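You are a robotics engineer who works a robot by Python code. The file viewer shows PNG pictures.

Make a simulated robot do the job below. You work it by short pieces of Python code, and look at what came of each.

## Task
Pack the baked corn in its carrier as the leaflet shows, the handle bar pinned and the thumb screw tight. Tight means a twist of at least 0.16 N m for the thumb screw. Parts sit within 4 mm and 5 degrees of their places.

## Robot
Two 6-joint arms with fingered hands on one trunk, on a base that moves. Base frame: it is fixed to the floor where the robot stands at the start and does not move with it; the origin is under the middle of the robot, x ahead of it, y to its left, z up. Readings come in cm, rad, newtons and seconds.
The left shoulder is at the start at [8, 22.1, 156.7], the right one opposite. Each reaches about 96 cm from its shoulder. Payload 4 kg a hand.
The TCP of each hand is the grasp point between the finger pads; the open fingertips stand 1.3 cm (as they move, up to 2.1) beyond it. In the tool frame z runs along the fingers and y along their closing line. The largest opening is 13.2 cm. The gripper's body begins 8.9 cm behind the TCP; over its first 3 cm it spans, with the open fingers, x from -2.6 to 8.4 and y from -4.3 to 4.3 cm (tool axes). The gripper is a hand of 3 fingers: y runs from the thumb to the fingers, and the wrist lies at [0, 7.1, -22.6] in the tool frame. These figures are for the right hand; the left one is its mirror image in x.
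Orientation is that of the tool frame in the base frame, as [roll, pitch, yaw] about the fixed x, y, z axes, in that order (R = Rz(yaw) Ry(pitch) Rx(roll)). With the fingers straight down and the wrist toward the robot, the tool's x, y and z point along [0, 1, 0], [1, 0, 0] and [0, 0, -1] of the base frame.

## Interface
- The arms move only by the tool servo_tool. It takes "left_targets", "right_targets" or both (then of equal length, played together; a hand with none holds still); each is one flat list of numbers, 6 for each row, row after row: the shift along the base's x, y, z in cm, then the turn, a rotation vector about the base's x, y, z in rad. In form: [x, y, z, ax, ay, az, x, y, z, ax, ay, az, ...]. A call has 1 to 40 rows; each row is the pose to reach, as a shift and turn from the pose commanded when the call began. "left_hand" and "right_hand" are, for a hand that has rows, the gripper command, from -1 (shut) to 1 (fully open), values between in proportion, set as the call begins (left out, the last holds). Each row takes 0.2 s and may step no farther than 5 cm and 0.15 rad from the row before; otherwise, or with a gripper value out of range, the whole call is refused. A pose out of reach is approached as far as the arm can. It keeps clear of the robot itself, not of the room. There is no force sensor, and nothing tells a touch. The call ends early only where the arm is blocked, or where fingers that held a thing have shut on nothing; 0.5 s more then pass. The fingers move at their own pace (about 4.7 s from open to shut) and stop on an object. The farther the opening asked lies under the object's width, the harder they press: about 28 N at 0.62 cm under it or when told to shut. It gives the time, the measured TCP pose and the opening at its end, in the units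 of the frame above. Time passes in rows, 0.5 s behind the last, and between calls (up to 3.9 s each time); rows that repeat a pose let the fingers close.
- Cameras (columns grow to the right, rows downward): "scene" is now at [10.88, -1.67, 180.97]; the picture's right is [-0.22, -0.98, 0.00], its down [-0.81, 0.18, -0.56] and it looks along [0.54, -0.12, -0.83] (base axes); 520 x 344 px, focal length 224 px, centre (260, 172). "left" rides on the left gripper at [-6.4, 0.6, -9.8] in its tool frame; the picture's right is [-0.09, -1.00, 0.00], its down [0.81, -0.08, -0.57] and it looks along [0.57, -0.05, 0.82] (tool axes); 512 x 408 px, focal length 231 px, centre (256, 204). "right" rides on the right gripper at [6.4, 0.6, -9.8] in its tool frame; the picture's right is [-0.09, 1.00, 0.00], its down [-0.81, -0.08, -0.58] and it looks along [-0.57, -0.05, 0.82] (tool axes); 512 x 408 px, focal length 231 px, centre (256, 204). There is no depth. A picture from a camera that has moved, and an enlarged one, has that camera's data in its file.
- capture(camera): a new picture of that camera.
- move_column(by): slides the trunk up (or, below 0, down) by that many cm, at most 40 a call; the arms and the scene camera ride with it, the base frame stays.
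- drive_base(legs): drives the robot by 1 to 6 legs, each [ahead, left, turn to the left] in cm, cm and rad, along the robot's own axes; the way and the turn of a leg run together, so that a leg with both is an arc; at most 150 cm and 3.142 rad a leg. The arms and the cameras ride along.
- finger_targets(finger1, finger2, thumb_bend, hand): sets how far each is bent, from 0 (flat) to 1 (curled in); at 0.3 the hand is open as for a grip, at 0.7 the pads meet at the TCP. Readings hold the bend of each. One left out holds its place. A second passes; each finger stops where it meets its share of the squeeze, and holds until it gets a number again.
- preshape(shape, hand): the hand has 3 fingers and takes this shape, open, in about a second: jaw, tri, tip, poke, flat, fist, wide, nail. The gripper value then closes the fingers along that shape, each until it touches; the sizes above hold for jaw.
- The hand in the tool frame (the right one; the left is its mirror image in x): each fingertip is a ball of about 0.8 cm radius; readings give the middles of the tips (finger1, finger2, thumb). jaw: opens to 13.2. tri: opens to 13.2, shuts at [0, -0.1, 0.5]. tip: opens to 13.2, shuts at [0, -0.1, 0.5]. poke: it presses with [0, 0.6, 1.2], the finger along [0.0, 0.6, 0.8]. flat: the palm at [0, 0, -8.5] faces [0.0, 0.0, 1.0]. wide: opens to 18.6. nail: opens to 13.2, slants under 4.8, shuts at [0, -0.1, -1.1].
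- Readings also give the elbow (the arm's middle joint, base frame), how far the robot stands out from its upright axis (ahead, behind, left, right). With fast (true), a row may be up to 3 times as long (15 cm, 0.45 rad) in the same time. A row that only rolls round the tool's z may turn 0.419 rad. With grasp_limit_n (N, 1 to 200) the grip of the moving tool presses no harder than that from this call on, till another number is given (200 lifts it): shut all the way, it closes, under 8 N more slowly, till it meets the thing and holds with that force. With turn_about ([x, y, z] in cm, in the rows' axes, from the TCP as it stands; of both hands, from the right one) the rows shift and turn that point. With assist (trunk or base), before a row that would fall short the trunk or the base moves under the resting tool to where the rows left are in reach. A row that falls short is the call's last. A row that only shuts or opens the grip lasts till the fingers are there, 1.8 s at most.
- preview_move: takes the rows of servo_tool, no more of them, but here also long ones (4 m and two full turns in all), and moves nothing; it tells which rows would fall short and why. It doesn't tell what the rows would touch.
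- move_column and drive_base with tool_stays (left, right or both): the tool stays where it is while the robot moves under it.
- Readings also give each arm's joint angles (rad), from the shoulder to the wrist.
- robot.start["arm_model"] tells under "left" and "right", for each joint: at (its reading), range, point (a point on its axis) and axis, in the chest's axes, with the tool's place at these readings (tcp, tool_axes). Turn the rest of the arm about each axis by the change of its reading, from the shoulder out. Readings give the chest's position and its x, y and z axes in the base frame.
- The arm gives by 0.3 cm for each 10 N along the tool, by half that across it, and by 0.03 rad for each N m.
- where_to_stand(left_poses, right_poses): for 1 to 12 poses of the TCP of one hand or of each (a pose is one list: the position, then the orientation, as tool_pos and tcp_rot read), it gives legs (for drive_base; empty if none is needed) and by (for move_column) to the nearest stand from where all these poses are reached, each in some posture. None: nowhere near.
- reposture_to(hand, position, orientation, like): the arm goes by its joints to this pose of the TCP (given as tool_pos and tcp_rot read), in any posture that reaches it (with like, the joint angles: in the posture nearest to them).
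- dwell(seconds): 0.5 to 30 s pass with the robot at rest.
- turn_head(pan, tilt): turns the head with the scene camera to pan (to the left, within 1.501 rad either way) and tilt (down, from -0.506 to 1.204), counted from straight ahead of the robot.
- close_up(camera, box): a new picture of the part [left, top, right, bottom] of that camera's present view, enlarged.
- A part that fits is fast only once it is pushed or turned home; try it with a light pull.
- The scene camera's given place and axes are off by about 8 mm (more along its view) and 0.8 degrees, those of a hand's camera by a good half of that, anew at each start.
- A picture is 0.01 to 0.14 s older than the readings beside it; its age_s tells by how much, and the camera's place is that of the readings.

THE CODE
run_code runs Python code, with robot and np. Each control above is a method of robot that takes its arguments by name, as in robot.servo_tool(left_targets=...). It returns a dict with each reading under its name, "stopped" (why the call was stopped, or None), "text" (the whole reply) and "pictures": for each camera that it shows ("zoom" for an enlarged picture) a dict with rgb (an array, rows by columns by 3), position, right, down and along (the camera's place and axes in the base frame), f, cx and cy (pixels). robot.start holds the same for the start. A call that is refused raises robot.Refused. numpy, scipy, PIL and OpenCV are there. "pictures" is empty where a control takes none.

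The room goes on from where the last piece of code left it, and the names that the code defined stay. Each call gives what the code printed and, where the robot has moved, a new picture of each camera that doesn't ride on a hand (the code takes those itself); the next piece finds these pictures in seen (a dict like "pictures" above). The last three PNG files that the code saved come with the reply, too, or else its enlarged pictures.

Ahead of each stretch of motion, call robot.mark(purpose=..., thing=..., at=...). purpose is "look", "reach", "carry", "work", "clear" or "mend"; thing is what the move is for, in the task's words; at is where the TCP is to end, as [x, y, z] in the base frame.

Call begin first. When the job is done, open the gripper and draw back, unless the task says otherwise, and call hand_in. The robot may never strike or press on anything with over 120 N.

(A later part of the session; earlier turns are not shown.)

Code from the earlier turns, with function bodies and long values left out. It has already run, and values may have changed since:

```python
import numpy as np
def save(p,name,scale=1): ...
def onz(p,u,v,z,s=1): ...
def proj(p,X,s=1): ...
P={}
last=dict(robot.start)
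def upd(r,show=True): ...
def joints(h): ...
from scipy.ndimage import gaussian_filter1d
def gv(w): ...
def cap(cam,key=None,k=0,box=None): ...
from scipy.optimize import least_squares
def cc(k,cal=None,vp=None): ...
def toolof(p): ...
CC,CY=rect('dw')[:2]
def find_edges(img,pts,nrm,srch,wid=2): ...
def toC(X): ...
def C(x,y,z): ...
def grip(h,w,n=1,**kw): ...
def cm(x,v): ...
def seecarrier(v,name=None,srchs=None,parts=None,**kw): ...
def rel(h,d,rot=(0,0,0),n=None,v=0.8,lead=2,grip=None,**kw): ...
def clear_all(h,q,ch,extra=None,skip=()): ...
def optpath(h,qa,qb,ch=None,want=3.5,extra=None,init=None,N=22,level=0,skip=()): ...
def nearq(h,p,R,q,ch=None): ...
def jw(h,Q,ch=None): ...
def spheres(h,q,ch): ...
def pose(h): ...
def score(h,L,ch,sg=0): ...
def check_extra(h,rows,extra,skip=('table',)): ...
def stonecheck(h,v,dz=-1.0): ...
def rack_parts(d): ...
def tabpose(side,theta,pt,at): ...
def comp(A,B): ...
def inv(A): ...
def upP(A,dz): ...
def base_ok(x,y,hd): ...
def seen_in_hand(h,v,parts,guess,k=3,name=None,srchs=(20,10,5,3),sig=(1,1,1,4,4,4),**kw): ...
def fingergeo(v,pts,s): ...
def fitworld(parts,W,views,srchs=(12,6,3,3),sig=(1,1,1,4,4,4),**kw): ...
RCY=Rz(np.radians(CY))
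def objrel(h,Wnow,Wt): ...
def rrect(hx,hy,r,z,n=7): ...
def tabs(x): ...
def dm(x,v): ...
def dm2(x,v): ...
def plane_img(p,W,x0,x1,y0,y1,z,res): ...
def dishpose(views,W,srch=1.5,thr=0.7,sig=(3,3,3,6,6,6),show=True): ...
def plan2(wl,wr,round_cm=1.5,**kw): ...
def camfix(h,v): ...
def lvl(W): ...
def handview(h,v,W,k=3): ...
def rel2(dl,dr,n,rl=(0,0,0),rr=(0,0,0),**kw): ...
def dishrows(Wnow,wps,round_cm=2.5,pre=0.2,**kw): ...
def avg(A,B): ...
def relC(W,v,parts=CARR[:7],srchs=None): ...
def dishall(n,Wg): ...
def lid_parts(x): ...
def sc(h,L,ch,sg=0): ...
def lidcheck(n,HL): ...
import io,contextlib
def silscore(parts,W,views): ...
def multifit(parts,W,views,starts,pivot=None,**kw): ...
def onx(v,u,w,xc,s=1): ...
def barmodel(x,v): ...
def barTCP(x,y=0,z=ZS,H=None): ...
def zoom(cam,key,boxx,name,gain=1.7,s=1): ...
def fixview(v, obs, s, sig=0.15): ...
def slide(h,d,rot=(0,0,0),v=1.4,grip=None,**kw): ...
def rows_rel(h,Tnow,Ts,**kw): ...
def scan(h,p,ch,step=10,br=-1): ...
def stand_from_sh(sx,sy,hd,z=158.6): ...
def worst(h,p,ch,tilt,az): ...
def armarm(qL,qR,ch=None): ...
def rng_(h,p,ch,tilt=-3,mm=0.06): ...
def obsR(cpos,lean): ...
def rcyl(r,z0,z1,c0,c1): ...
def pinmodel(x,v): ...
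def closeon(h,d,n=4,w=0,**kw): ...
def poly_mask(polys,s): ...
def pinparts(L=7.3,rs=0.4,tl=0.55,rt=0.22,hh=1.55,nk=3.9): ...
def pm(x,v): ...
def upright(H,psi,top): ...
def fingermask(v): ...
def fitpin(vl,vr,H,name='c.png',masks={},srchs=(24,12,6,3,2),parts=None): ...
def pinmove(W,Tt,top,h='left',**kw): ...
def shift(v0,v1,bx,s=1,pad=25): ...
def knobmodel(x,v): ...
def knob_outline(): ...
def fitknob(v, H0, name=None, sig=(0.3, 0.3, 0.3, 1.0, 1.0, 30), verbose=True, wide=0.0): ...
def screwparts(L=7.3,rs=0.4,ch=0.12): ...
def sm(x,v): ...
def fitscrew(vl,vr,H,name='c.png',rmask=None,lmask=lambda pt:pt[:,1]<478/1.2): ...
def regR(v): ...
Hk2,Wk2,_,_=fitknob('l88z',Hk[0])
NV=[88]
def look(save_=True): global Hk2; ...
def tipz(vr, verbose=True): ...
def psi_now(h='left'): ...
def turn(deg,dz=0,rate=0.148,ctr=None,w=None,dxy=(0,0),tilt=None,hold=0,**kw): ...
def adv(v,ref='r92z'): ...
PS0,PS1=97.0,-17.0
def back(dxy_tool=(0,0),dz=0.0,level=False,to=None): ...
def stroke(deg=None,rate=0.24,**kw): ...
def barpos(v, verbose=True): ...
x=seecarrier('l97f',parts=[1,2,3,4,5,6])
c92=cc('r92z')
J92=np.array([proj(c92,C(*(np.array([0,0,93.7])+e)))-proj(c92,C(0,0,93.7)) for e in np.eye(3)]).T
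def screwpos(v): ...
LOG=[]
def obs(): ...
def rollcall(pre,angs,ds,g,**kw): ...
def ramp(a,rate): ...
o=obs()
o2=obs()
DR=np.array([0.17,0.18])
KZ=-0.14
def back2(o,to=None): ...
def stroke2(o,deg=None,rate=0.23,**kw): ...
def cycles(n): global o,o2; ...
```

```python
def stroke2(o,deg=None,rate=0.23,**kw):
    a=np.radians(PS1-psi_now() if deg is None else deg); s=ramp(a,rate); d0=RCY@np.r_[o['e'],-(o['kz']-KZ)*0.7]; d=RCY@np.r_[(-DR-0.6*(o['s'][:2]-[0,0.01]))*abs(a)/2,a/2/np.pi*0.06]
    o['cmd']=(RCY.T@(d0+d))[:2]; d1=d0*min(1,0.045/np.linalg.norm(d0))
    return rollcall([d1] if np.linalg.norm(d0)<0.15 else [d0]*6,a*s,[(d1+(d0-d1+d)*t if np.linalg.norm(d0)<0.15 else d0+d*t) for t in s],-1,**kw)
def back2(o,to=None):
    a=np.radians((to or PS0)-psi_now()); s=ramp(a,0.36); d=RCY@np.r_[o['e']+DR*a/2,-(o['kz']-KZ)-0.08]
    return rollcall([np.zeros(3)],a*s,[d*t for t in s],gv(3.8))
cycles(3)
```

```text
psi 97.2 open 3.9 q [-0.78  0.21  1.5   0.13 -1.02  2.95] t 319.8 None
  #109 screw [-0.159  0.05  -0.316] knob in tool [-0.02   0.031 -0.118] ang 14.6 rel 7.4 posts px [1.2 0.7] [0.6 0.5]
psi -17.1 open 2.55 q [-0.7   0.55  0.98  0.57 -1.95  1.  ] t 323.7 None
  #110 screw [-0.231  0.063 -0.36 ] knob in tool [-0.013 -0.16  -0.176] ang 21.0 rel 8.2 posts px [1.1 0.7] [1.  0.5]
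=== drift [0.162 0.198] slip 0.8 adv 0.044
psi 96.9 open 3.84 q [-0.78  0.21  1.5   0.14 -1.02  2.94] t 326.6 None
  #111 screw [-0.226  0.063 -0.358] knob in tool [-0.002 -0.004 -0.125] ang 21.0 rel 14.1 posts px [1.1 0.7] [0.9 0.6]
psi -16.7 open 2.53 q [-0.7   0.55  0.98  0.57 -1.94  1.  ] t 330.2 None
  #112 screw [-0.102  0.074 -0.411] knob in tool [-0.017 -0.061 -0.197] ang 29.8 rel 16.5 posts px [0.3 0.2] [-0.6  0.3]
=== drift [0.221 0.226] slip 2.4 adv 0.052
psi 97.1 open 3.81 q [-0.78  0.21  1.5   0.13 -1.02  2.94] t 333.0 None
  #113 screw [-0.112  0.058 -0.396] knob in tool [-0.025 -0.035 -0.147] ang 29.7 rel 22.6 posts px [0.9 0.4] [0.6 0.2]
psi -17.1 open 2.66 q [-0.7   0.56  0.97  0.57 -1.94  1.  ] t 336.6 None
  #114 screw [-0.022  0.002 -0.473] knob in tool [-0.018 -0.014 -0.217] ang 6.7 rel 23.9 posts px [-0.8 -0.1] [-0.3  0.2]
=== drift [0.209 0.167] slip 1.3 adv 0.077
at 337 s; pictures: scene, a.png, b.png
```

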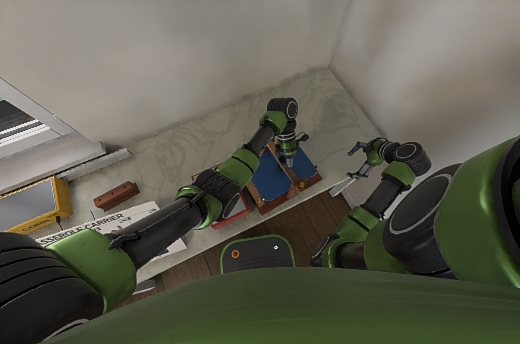

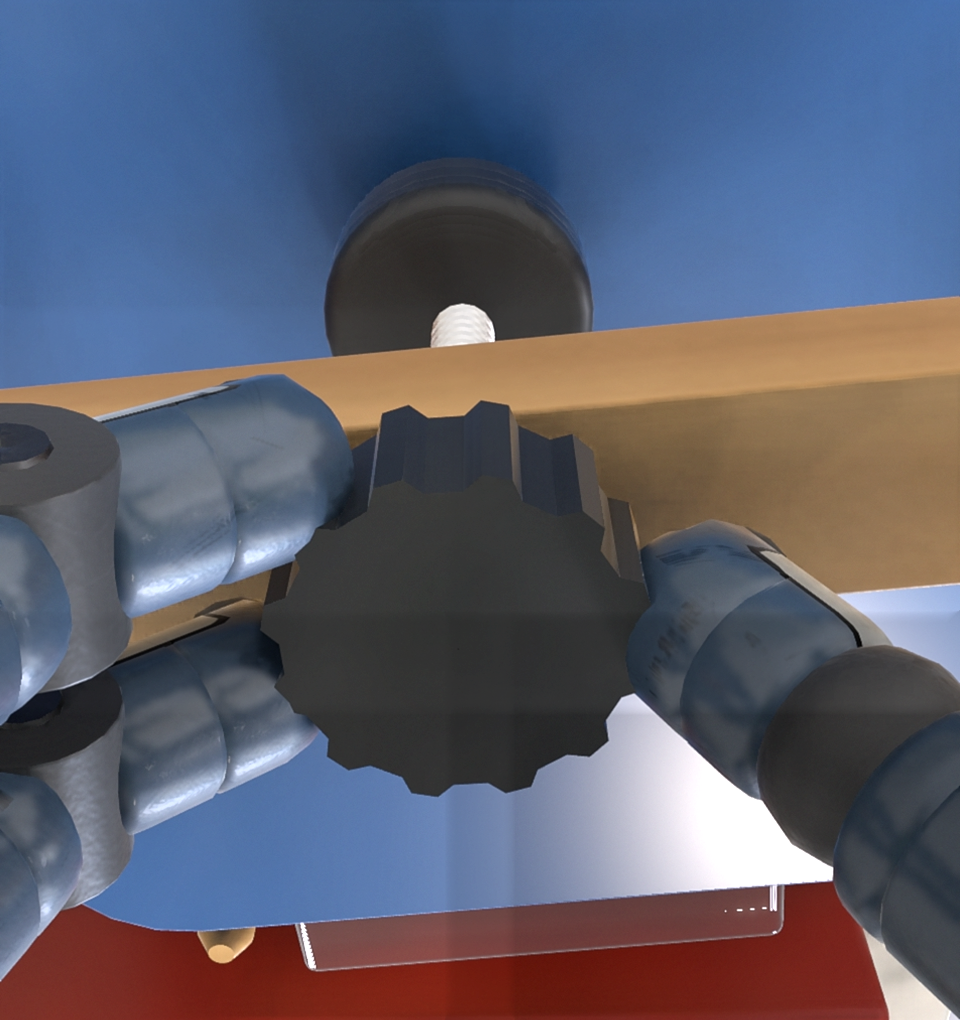

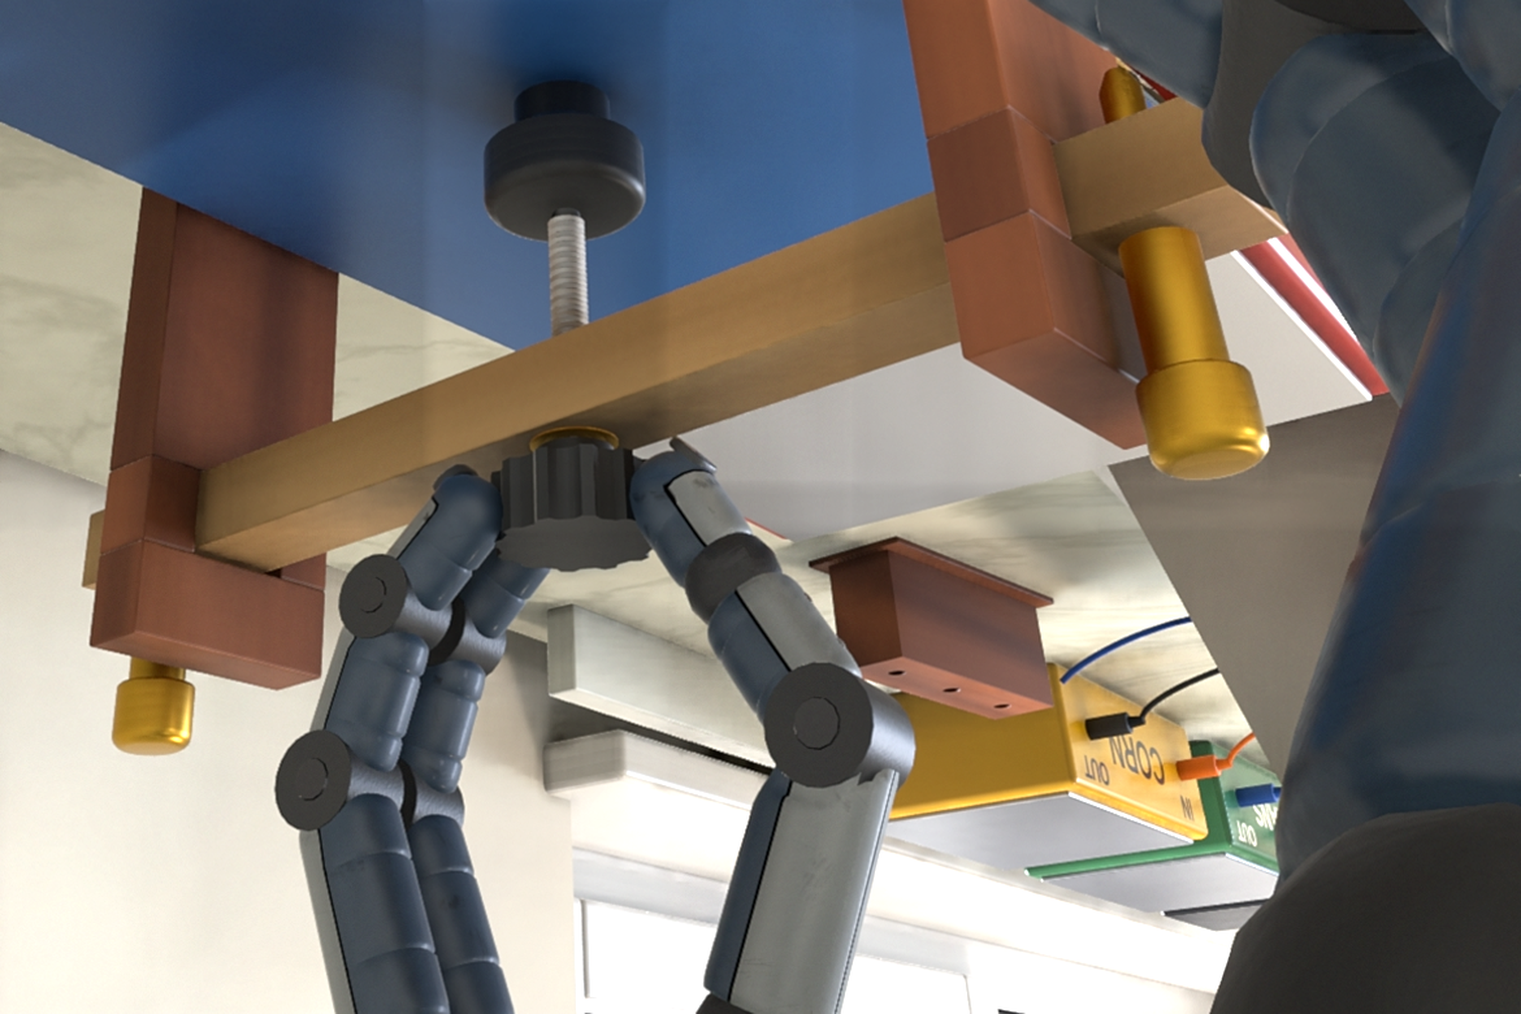

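```python
DR=np.array([0.19,0.19])
def cycles(n,**kw):
    global o,o2
    for i in range(n):
        back2(o2); o=obs()
        if np.abs(o['e']).max()>0.35: print('off centre'); return
        stroke2(o,**kw); o2=obs(); sl=(o2['rel']-o['rel']+3)%30-3; ad=o['s'][2]-o2['s'][2]; print('=== drift',o2['tcp']-o['tcp']-o['cmd'],'slip %.1f adv %.3f'%(sl,ad)); tipz('r%dz'%NV[0])
        if sl>3.5 or sl<-0.8 or ad<0.012: return
cycles(1,grasp_limit_n=10)
```

```text
psi 96.9 open 3.86 q [-0.78  0.21  1.49  0.14 -1.02  2.93] t 339.6 None
  #115 screw [ 0.001  0.002 -0.475] knob in tool [ 0.025 -0.038 -0.168] ang 6.8 rel 29.9 posts px [-0.4 -0.1] [ 0.6 -0. ]
psi -17.1 open 2.54 q [-0.71  0.56  0.97  0.57 -1.94  1.  ] t 343.3 None
  #116 screw [-0.032  0.015 -0.502] knob in tool [ 0.036  0.002 -0.179] ang 13.5 rel 0.6 posts px [-0.7  0.1] [-0.3  0.6]
=== drift [0.147 0.162] slip 0.7 adv 0.026
thread end z 93.325 hub z 98.400 bar lift [ 0.06  0.05 -0.01 -0.02]
at 343 s; pictures: scene, a.png, b.png
```

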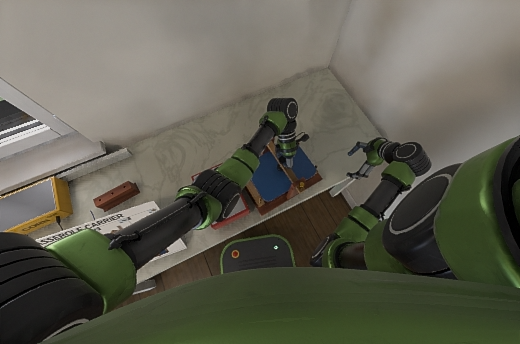

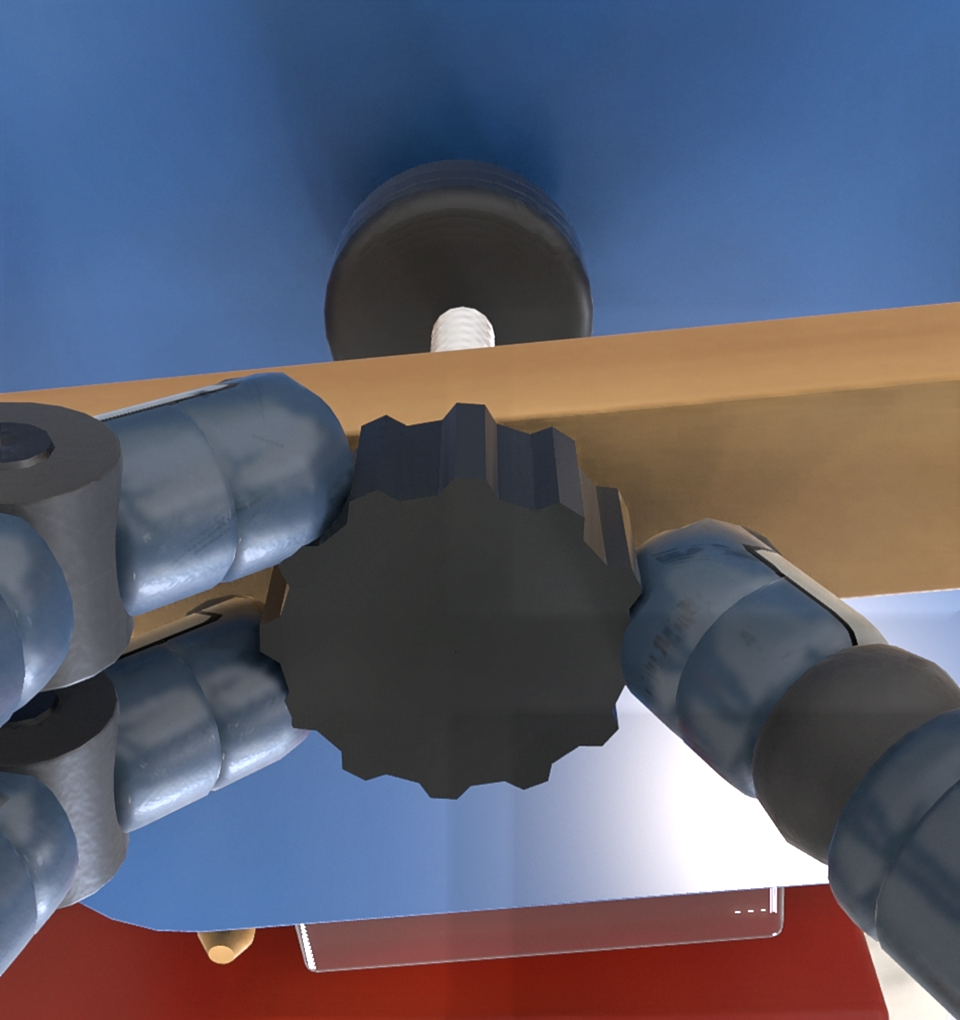

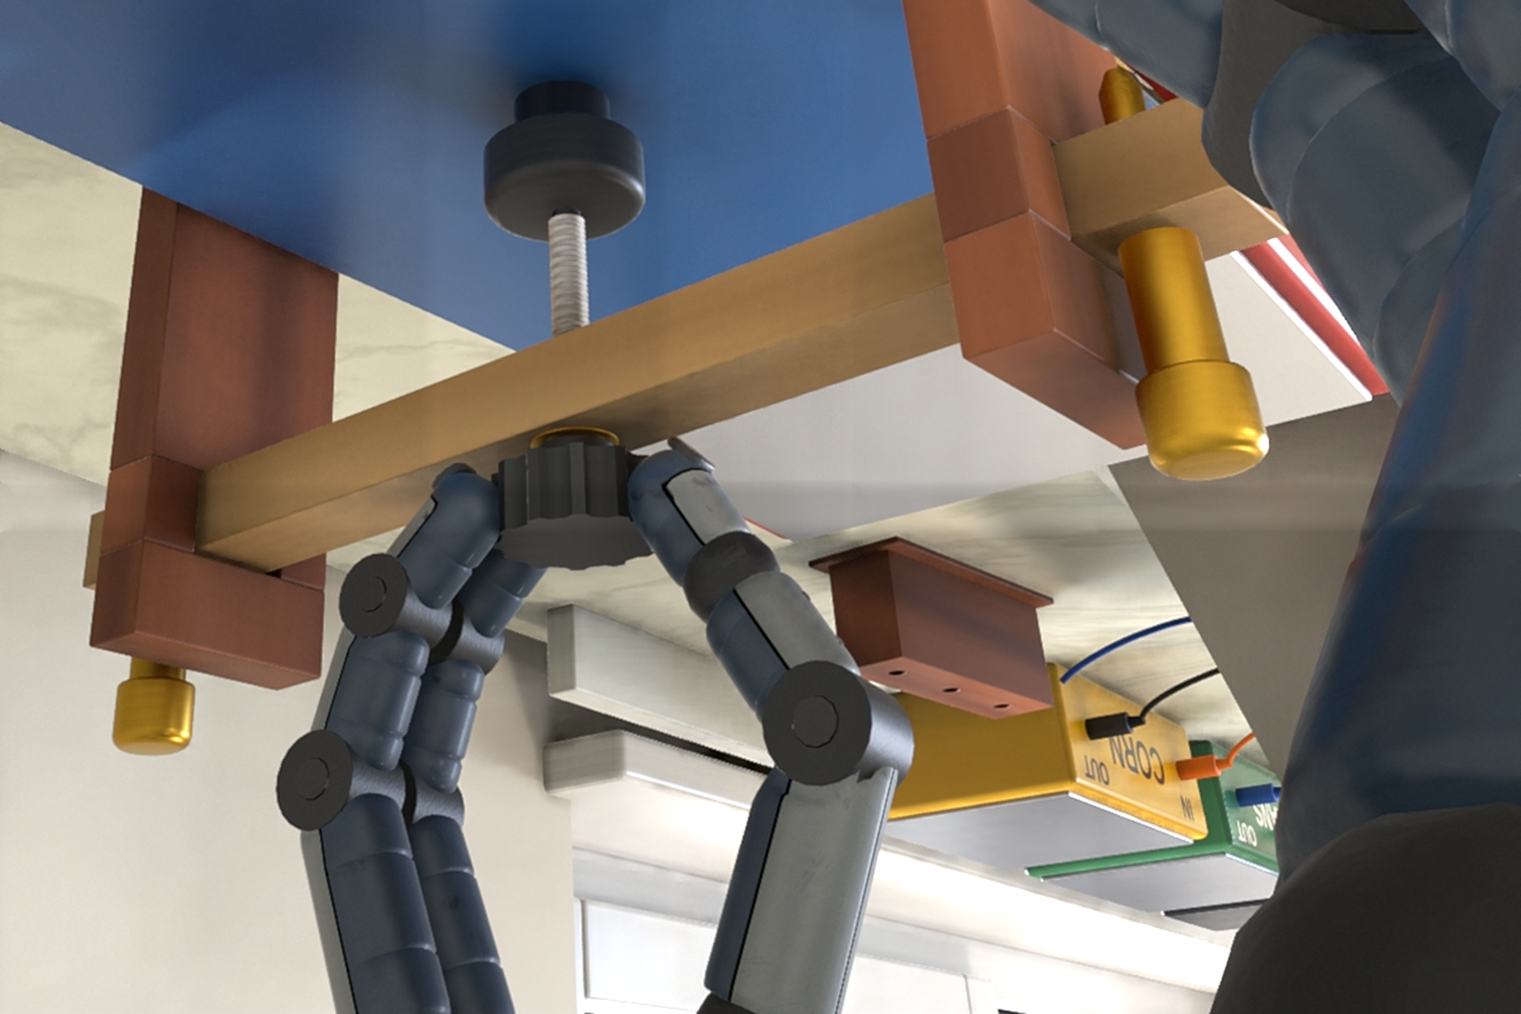

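```python
cycles(1)
```

```text
psi 97.0 open 3.78 q [-0.78  0.21  1.49  0.14 -1.02  2.93] t 346.1 None
  #117 screw [-0.005  0.028 -0.506] knob in tool [-0.011  0.009 -0.117] ang 13.5 rel 6.5 posts px [-0.3 -0. ] [0.5 0.2]
psi -16.5 open 2.55 q [-0.7   0.56  0.97  0.57 -1.94  1.  ] t 349.6 None
  #118 screw [-0.038  0.012 -0.52 ] knob in tool [-0.026  0.019 -0.201] ang 7.5 rel 24.1 posts px [-1.5 -0.6] [-0.3 -0.9]
=== drift [0.139 0.213] slip 17.6 adv 0.014
thread end z 93.295 hub z 98.395 bar lift [ 0.05  0.04 -0.01 -0.01]
at 350 s; pictures: scene, a.png, b.png
```

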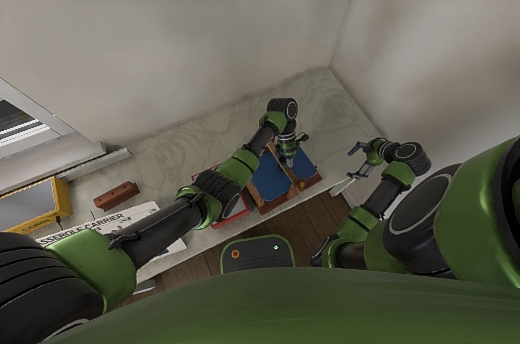

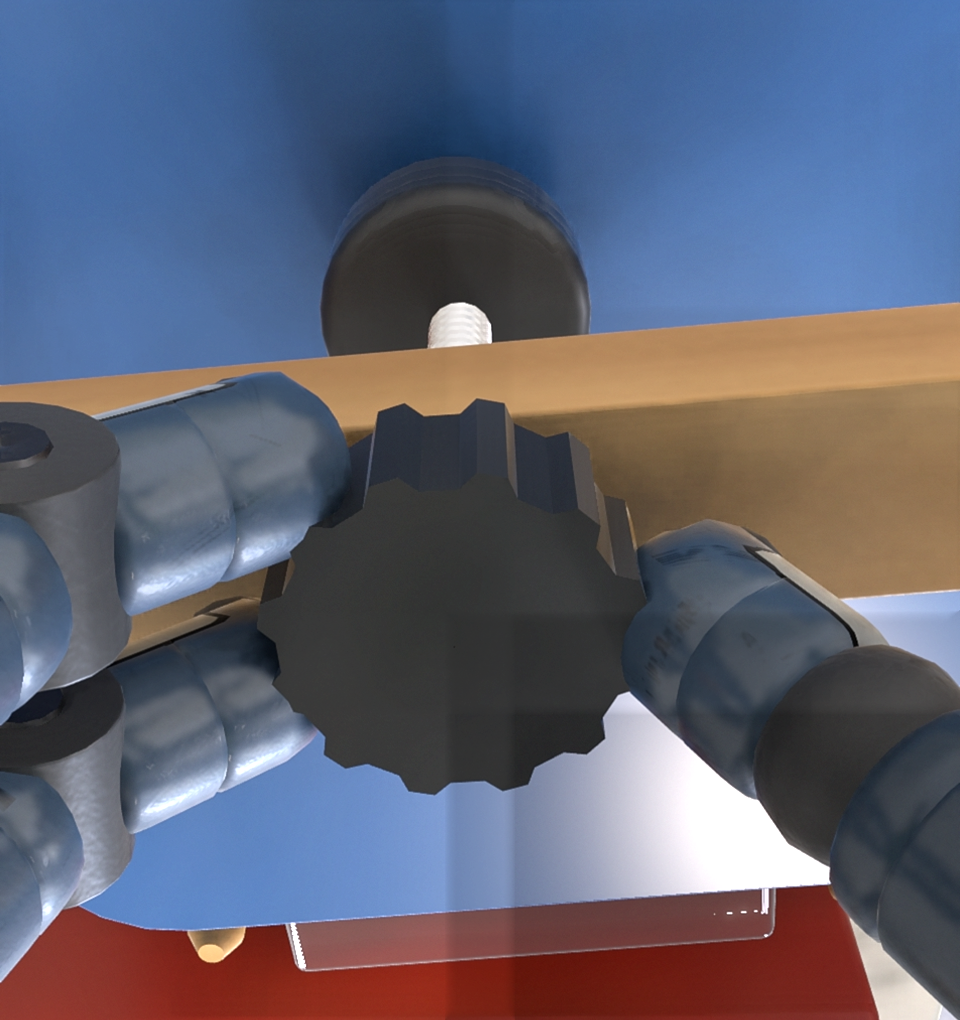

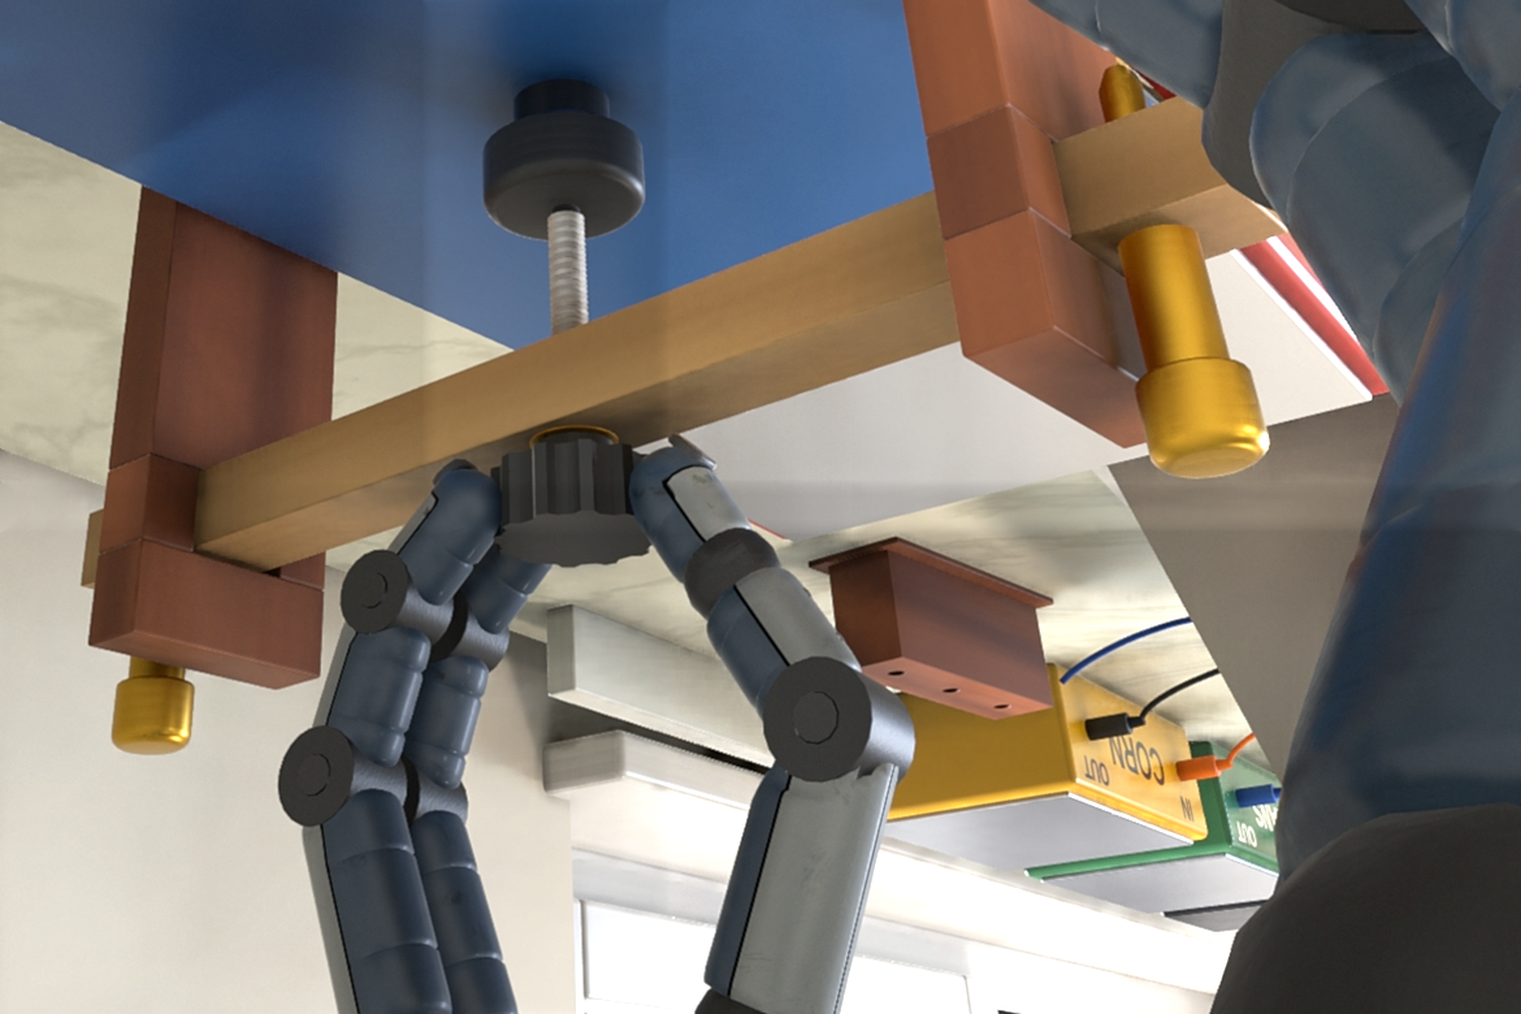

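```python
def baryaw(v):
    # true yaw of the hand against the bar, from the bar's lower near edge, independent of the yaw reading
    c_=cc(v,vp=np.zeros(6)); img=P[v]['rgb'].astype(float); r=img[...,0]-img[...,2]; pts=[]
    for u in list(range(10,200,6))+list(range(620,950,6)):
        g=gaussian_filter1d(r[260:420,u-2:u+3].mean(1),1.2,order=1); i=g.argmax(); pts.append((u+.5,260.5+i+0.5*(g[i-1]-g[i+1])/(g[i-1]-2*g[i]+g[i+1])))
    X=np.array([onz(c_,*p,96.6) for p in pts]); s=least_squares(lambda a:a[0]*(X[:,0]-63)+a[1]-X[:,1],[0,-20],loss='cauchy',f_scale=0.01); s=least_squares(lambda a:a[0]*(X[:,0]-63)+a[1]-X[:,1],np.polyfit(X[:,0]-63,X[:,1],1),loss='cauchy',f_scale=0.01)
    R=toolof(P[v])[1]; return np.degrees(np.arctan2(R[1,1],R[0,1])-np.arctan(s.x[0]))+CY
cmd=0
for a,b in zip(LOG,LOG[1:]):
    cmd+=(PS0 if a['psi']<0 else PS1)-a['psi']
    if b['psi']<0:
        y=baryaw('l%dz'%b['v'])+np.degrees(barpos('r%dz'%b['v'],False)[2]/11); print(b['v'],'cmd %.2f read %.2f seen %.2f  read-cmd %.2f seen-cmd %.2f'%(cmd,b['psi'],y,b['psi']-cmd,y-cmd))
cap('left','l118f',k=3);
```

```text
100 cmd 0.16 read -17.07 seen -17.08  read-cmd -17.22 seen-cmd -17.24
102 cmd 0.22 read -17.01 seen -16.93  read-cmd -17.23 seen-cmd -17.15
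104 cmd 0.26 read -17.06 seen -17.03  read-cmd -17.31 seen-cmd -17.29
106 cmd 0.24 read -17.01 seen -17.07  read-cmd -17.25 seen-cmd -17.30
108 cmd 0.21 read -17.16 seen -17.10  read-cmd -17.37 seen-cmd -17.31
110 cmd 0.15 read -17.12 seen -17.09  read-cmd -17.27 seen-cmd -17.24
112 cmd 0.36 read -16.71 seen -16.70  read-cmd -17.07 seen-cmd -17.06
114 cmd -0.03 read -17.14 seen -17.15  read-cmd -17.11 seen-cmd -17.12
116 cmd 0.17 read -17.12 seen -17.10  read-cmd -17.28 seen-cmd -17.26
118 cmd 0.26 read -16.51 seen -16.43  read-cmd -16.77 seen-cmd -16.69
at 350 s; pictures: 3218_zoom.png, 3219_zoom.png, 3220_zoom.png
```

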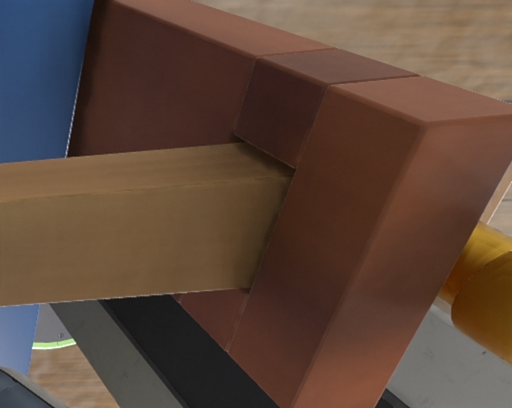

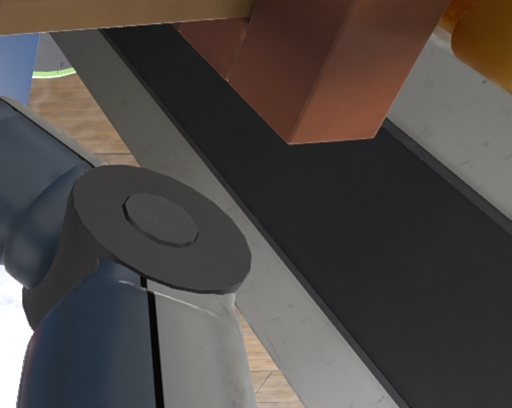

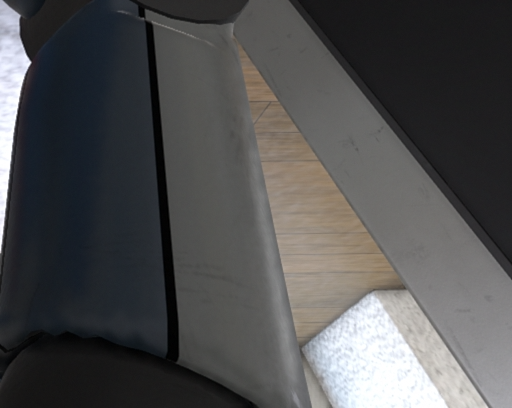

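```python
robot.mark(purpose='clear',thing='thumb screw',at=[60.0,0.0,112.0])
grip('left',4.4,1)
o3=obs(); y=baryaw('l%dz'%o3['v'])+np.degrees(barpos('r%dz'%o3['v'],False)[2]/11); print('yaw after',y,psi_now(),'twist',np.radians(-16.43-y)/0.03); tipz('r%dz'%NV[0])
zoom('right','r120',[240,210,280,285],'c.png',s=3,gain=2.2);
```

```text
left [63.4, -19.01, 100.28] [-3.141, -0.001, 1.276] open 4.3 bend [0.57, 0.57, 0.57] q [-0.71  0.56  0.96  0.57 -1.94  1.  ]
t 350.8 chest [31.7, 16.27, 158.05] base [31.8, 16.47, -0.493]
[[-1.23, 3.01, 0.48], [1.16, 3.01, 0.51], [-0.02, -3.14, 0.38]]
  #119 screw [-0.029  0.021 -0.541] knob in tool [ 0.045  0.01  -0.152] ang 7.6 rel 24.4 posts px [-0.9 -0.3] [ 0.  -0.2]
yaw after -16.53613037325837 -16.84071850246438 twist 0.061744148324303465
thread end z 93.300 hub z 98.395 bar lift [ 0.05  0.05 -0.01 -0.01]
at 351 s; pictures: scene, a.png, b.png, c.png
```

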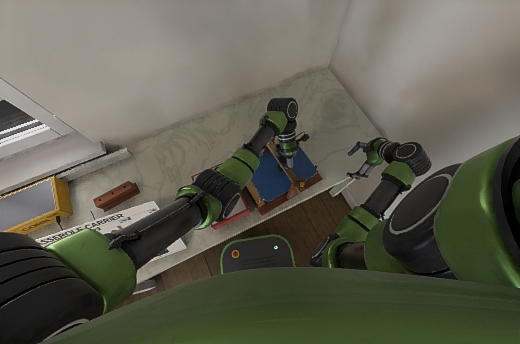

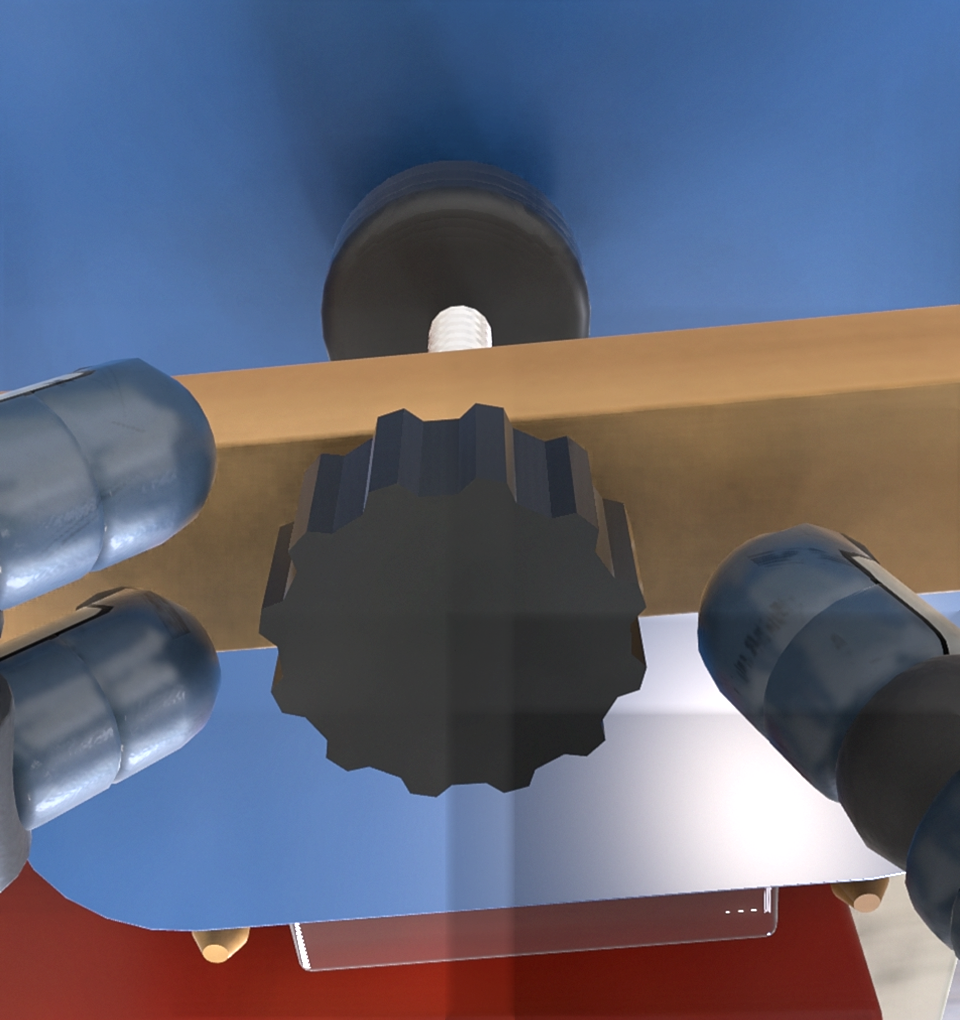

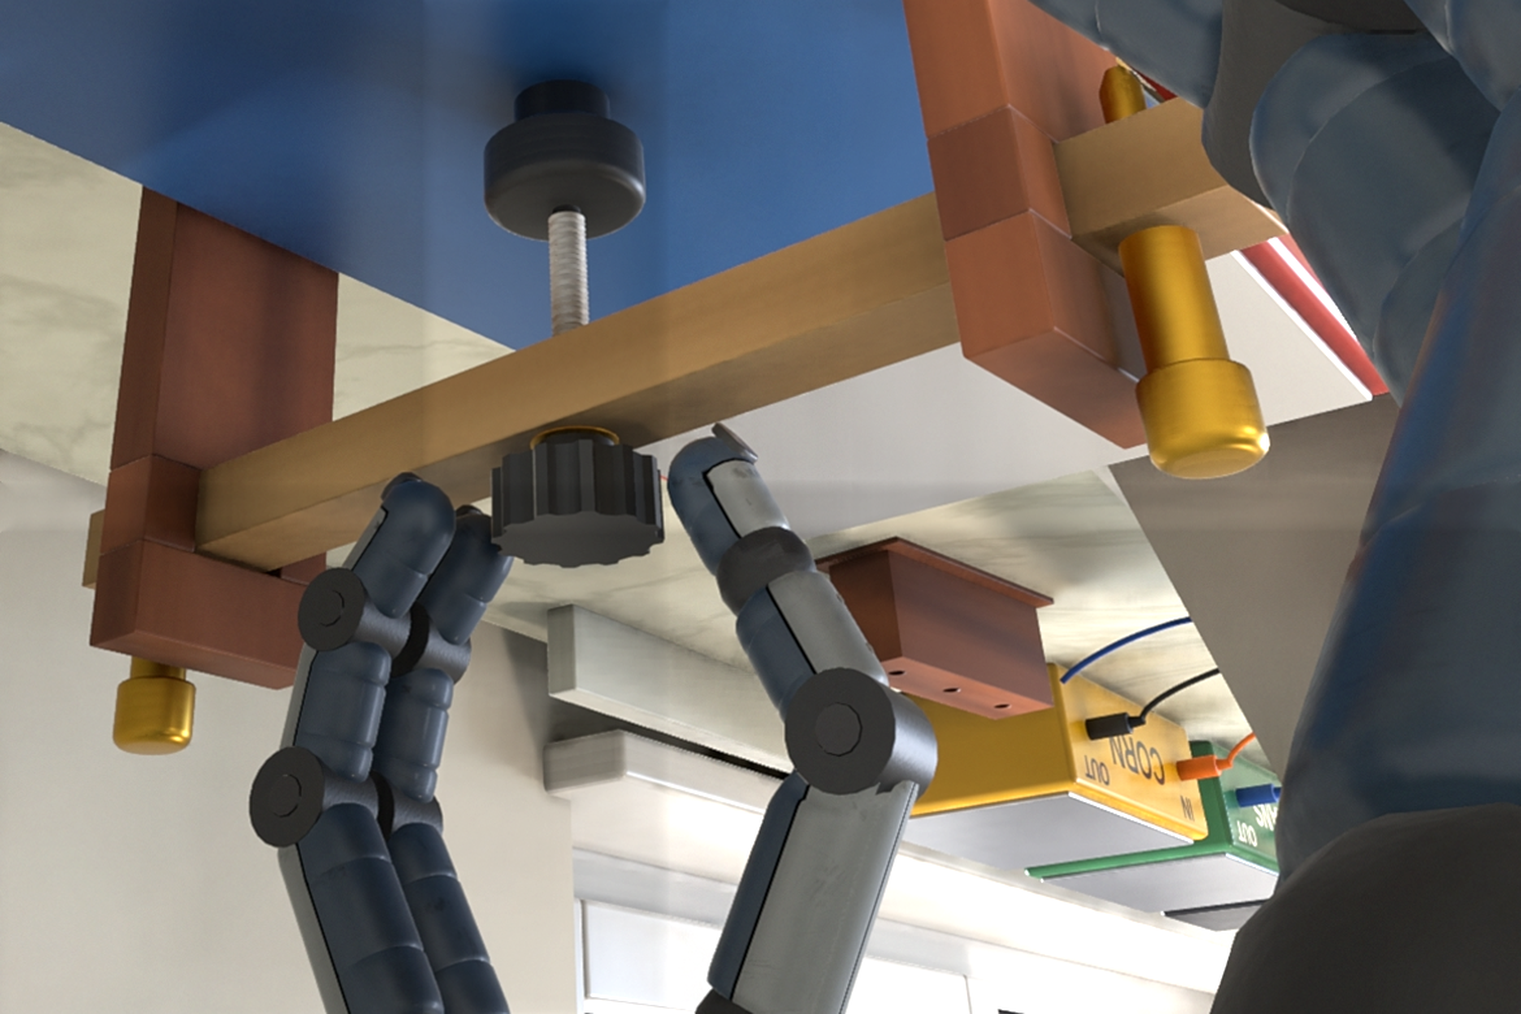

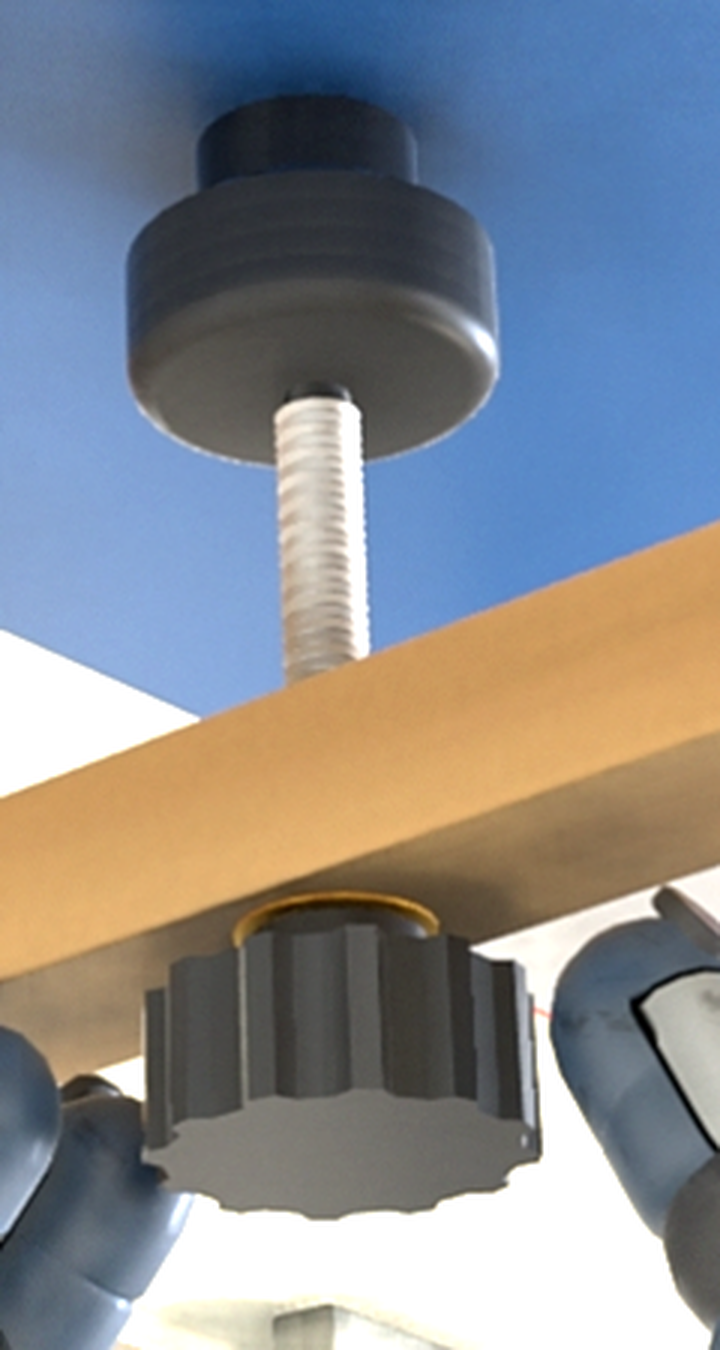

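```python
print(o3)
print(pose('left'), joints('left'), psi_now())
```

```text
{'v': 119, 's': array([-0.029,  0.021, -0.541]), 'e': array([0.019, 0.042]), 'kz': np.float64(-0.15206486673531572), 'ang': np.float64(7.617469065287723), 'rel': np.float64(24.40835056554399), 'tcp': array([-0.047, -0.021]), 'psi': np.float64(-16.84071850246438)}
(array([ 63.283, -18.996, 100.269]), array([[ 0.29 ,  0.957, -0.   ],
       [ 0.957, -0.29 ,  0.002],
       [ 0.002, -0.001, -1.   ]])) [-0.707  0.56   0.963  0.571 -1.939  1.002] -16.84071850246438
at 351 s; pictures: none, as the robot has not moved
```

```python
robot.mark(purpose='work',thing='thumb screw',at=[float(x) for x in pose('left')[0]])
r=back2(o3,to=12)
o=obs()
print(last['left_opening'], pose('left')[0], psi_now())
```

```text
psi 11.9 open 3.94 q [-0.68  0.45  1.14  0.69 -1.71  1.44] t 352.4 None
  #120 screw [-0.023  0.013 -0.531] knob in tool [-0.065 -0.003 -0.255] ang 7.5 rel 25.7 posts px [-0.4 -0.2] [0.1 0.1]
3.94 [ 63.359 -18.987 100.177] 11.864010052352526
at 352 s; pictures: scene, a.png, b.png
```

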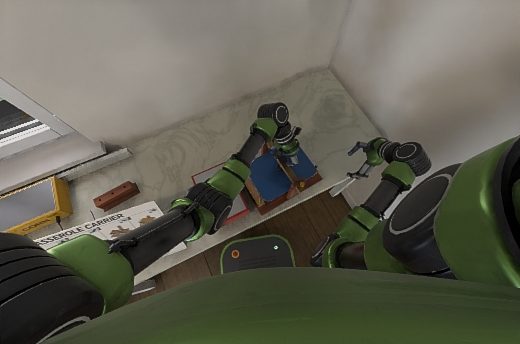

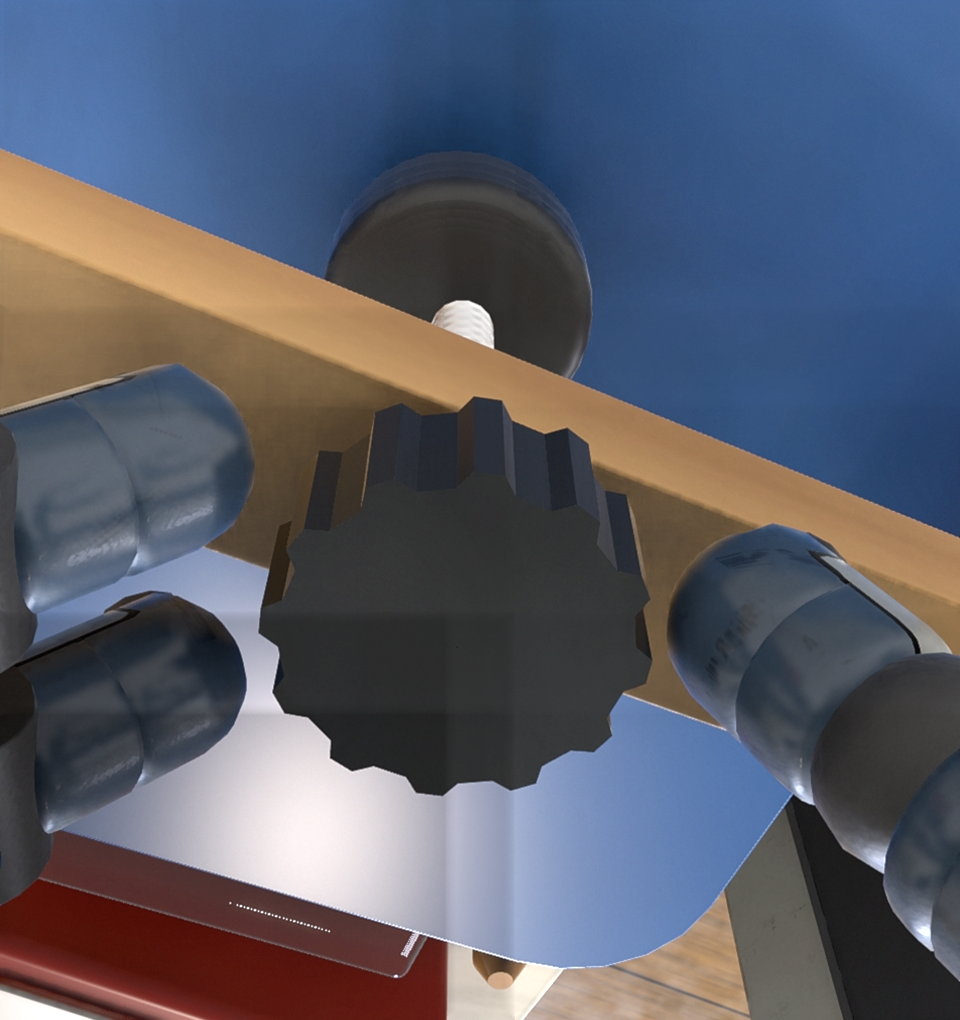

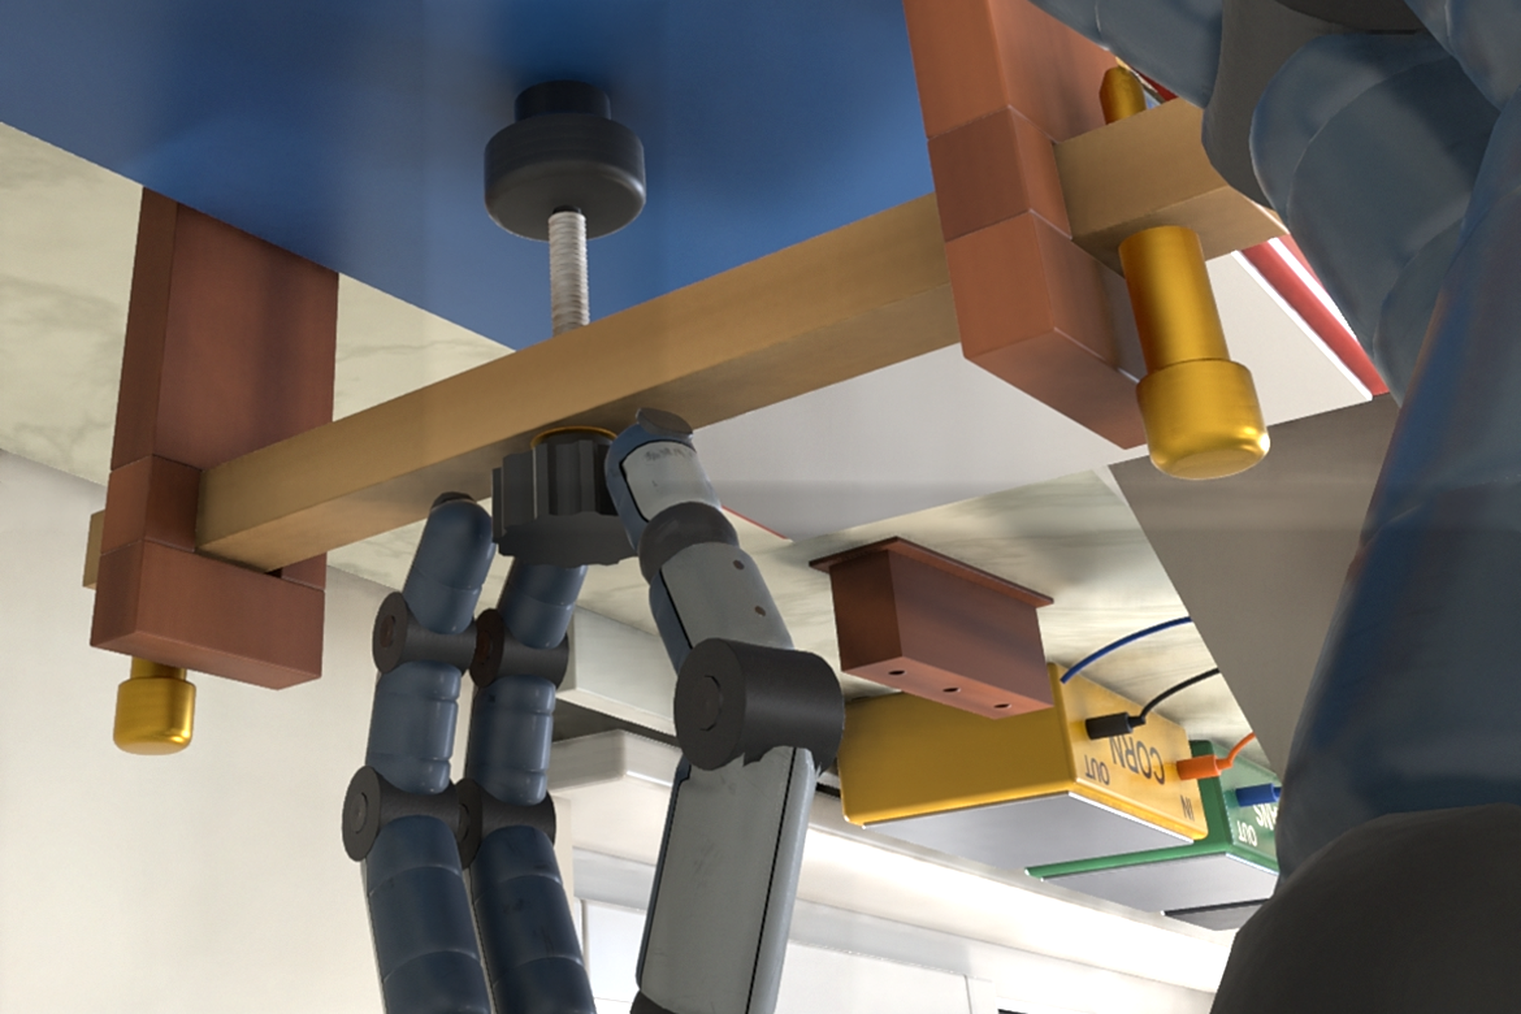

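```python
p_before=psi_now()
r=stroke2(o,deg=-22,rate=0.1,grasp_limit_n=15)
o4=obs()
print('cmd',p_before-22,'got',psi_now(),'lag',psi_now()-(p_before-22), last['left_opening'])
print(r['text'])
```

```text
psi -9.3 open 2.61 q [-0.7   0.53  1.01  0.62 -1.89  1.12] t 354.8 None
  #121 screw [ 0.061  0.031 -0.45 ] knob in tool [-0.101  0.075 -0.263] ang 27.4 rel 6.7 posts px [-0.9  0.2] [1.8 2. ]
cmd -10.135989947647474 got -9.349193171904806 lag 0.7867967757426673 2.61
time_s: 354.8
left_tool_pos: [63.49, -19.08, 100.14]
left_tcp_rot: [-3.14, -0.003, 1.407]
left_opening: 2.61
left_shape: jaw
left_bend: [0.63, 0.63, 0.62]
left_fingertips: [[-1.17, 1.95, 0.59], [1.2, 1.92, 0.51], [-0.02, -2.06, 0.28]]
left_joint angles: [-0.695, 0.532, 0.0, 1.007, 0.616, -1.888, 1.117]
left_elbow: [57.37, 11.44, 127.75]
right_tool_pos: [45.61, -36.93, 103.92]
right_tcp_rot: [-3.137, 0.35, -2.298]
right_opening: 6.96
right_shape: jaw
right_bend: [0.49, 0.49, 0.49]
right_fingertips: [[1.17, 4.24, 0.52], [-1.21, 4.25, 0.45], [-0.01, -4.39, 0.49]]
right_joint angles: [0.871, -0.162, 0.0, 1.981, 0.649, -1.389, 2.658]
right_elbow: [27.82, -4.36, 120.67]
left joints allow a turn about the tool's z of: [0.349, -1.92]
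trunk travel left (down, up): [-83.3, 0.7]
robot x, y, heading: [31.8, 16.48, -0.493]
stands out: [58.3, 29.0, 32.0, 52.9]
chest position: [31.87, 16.28, 158.14]
chest axes: [[0.8819, -0.4714, -0.002], [0.4714, 0.8819, 0.0012], [0.0012, -0.002, 1.0]]
head pan, tilt: [-0.15, 1.201]
at 355 s; pictures: scene, a.png, b.png
```

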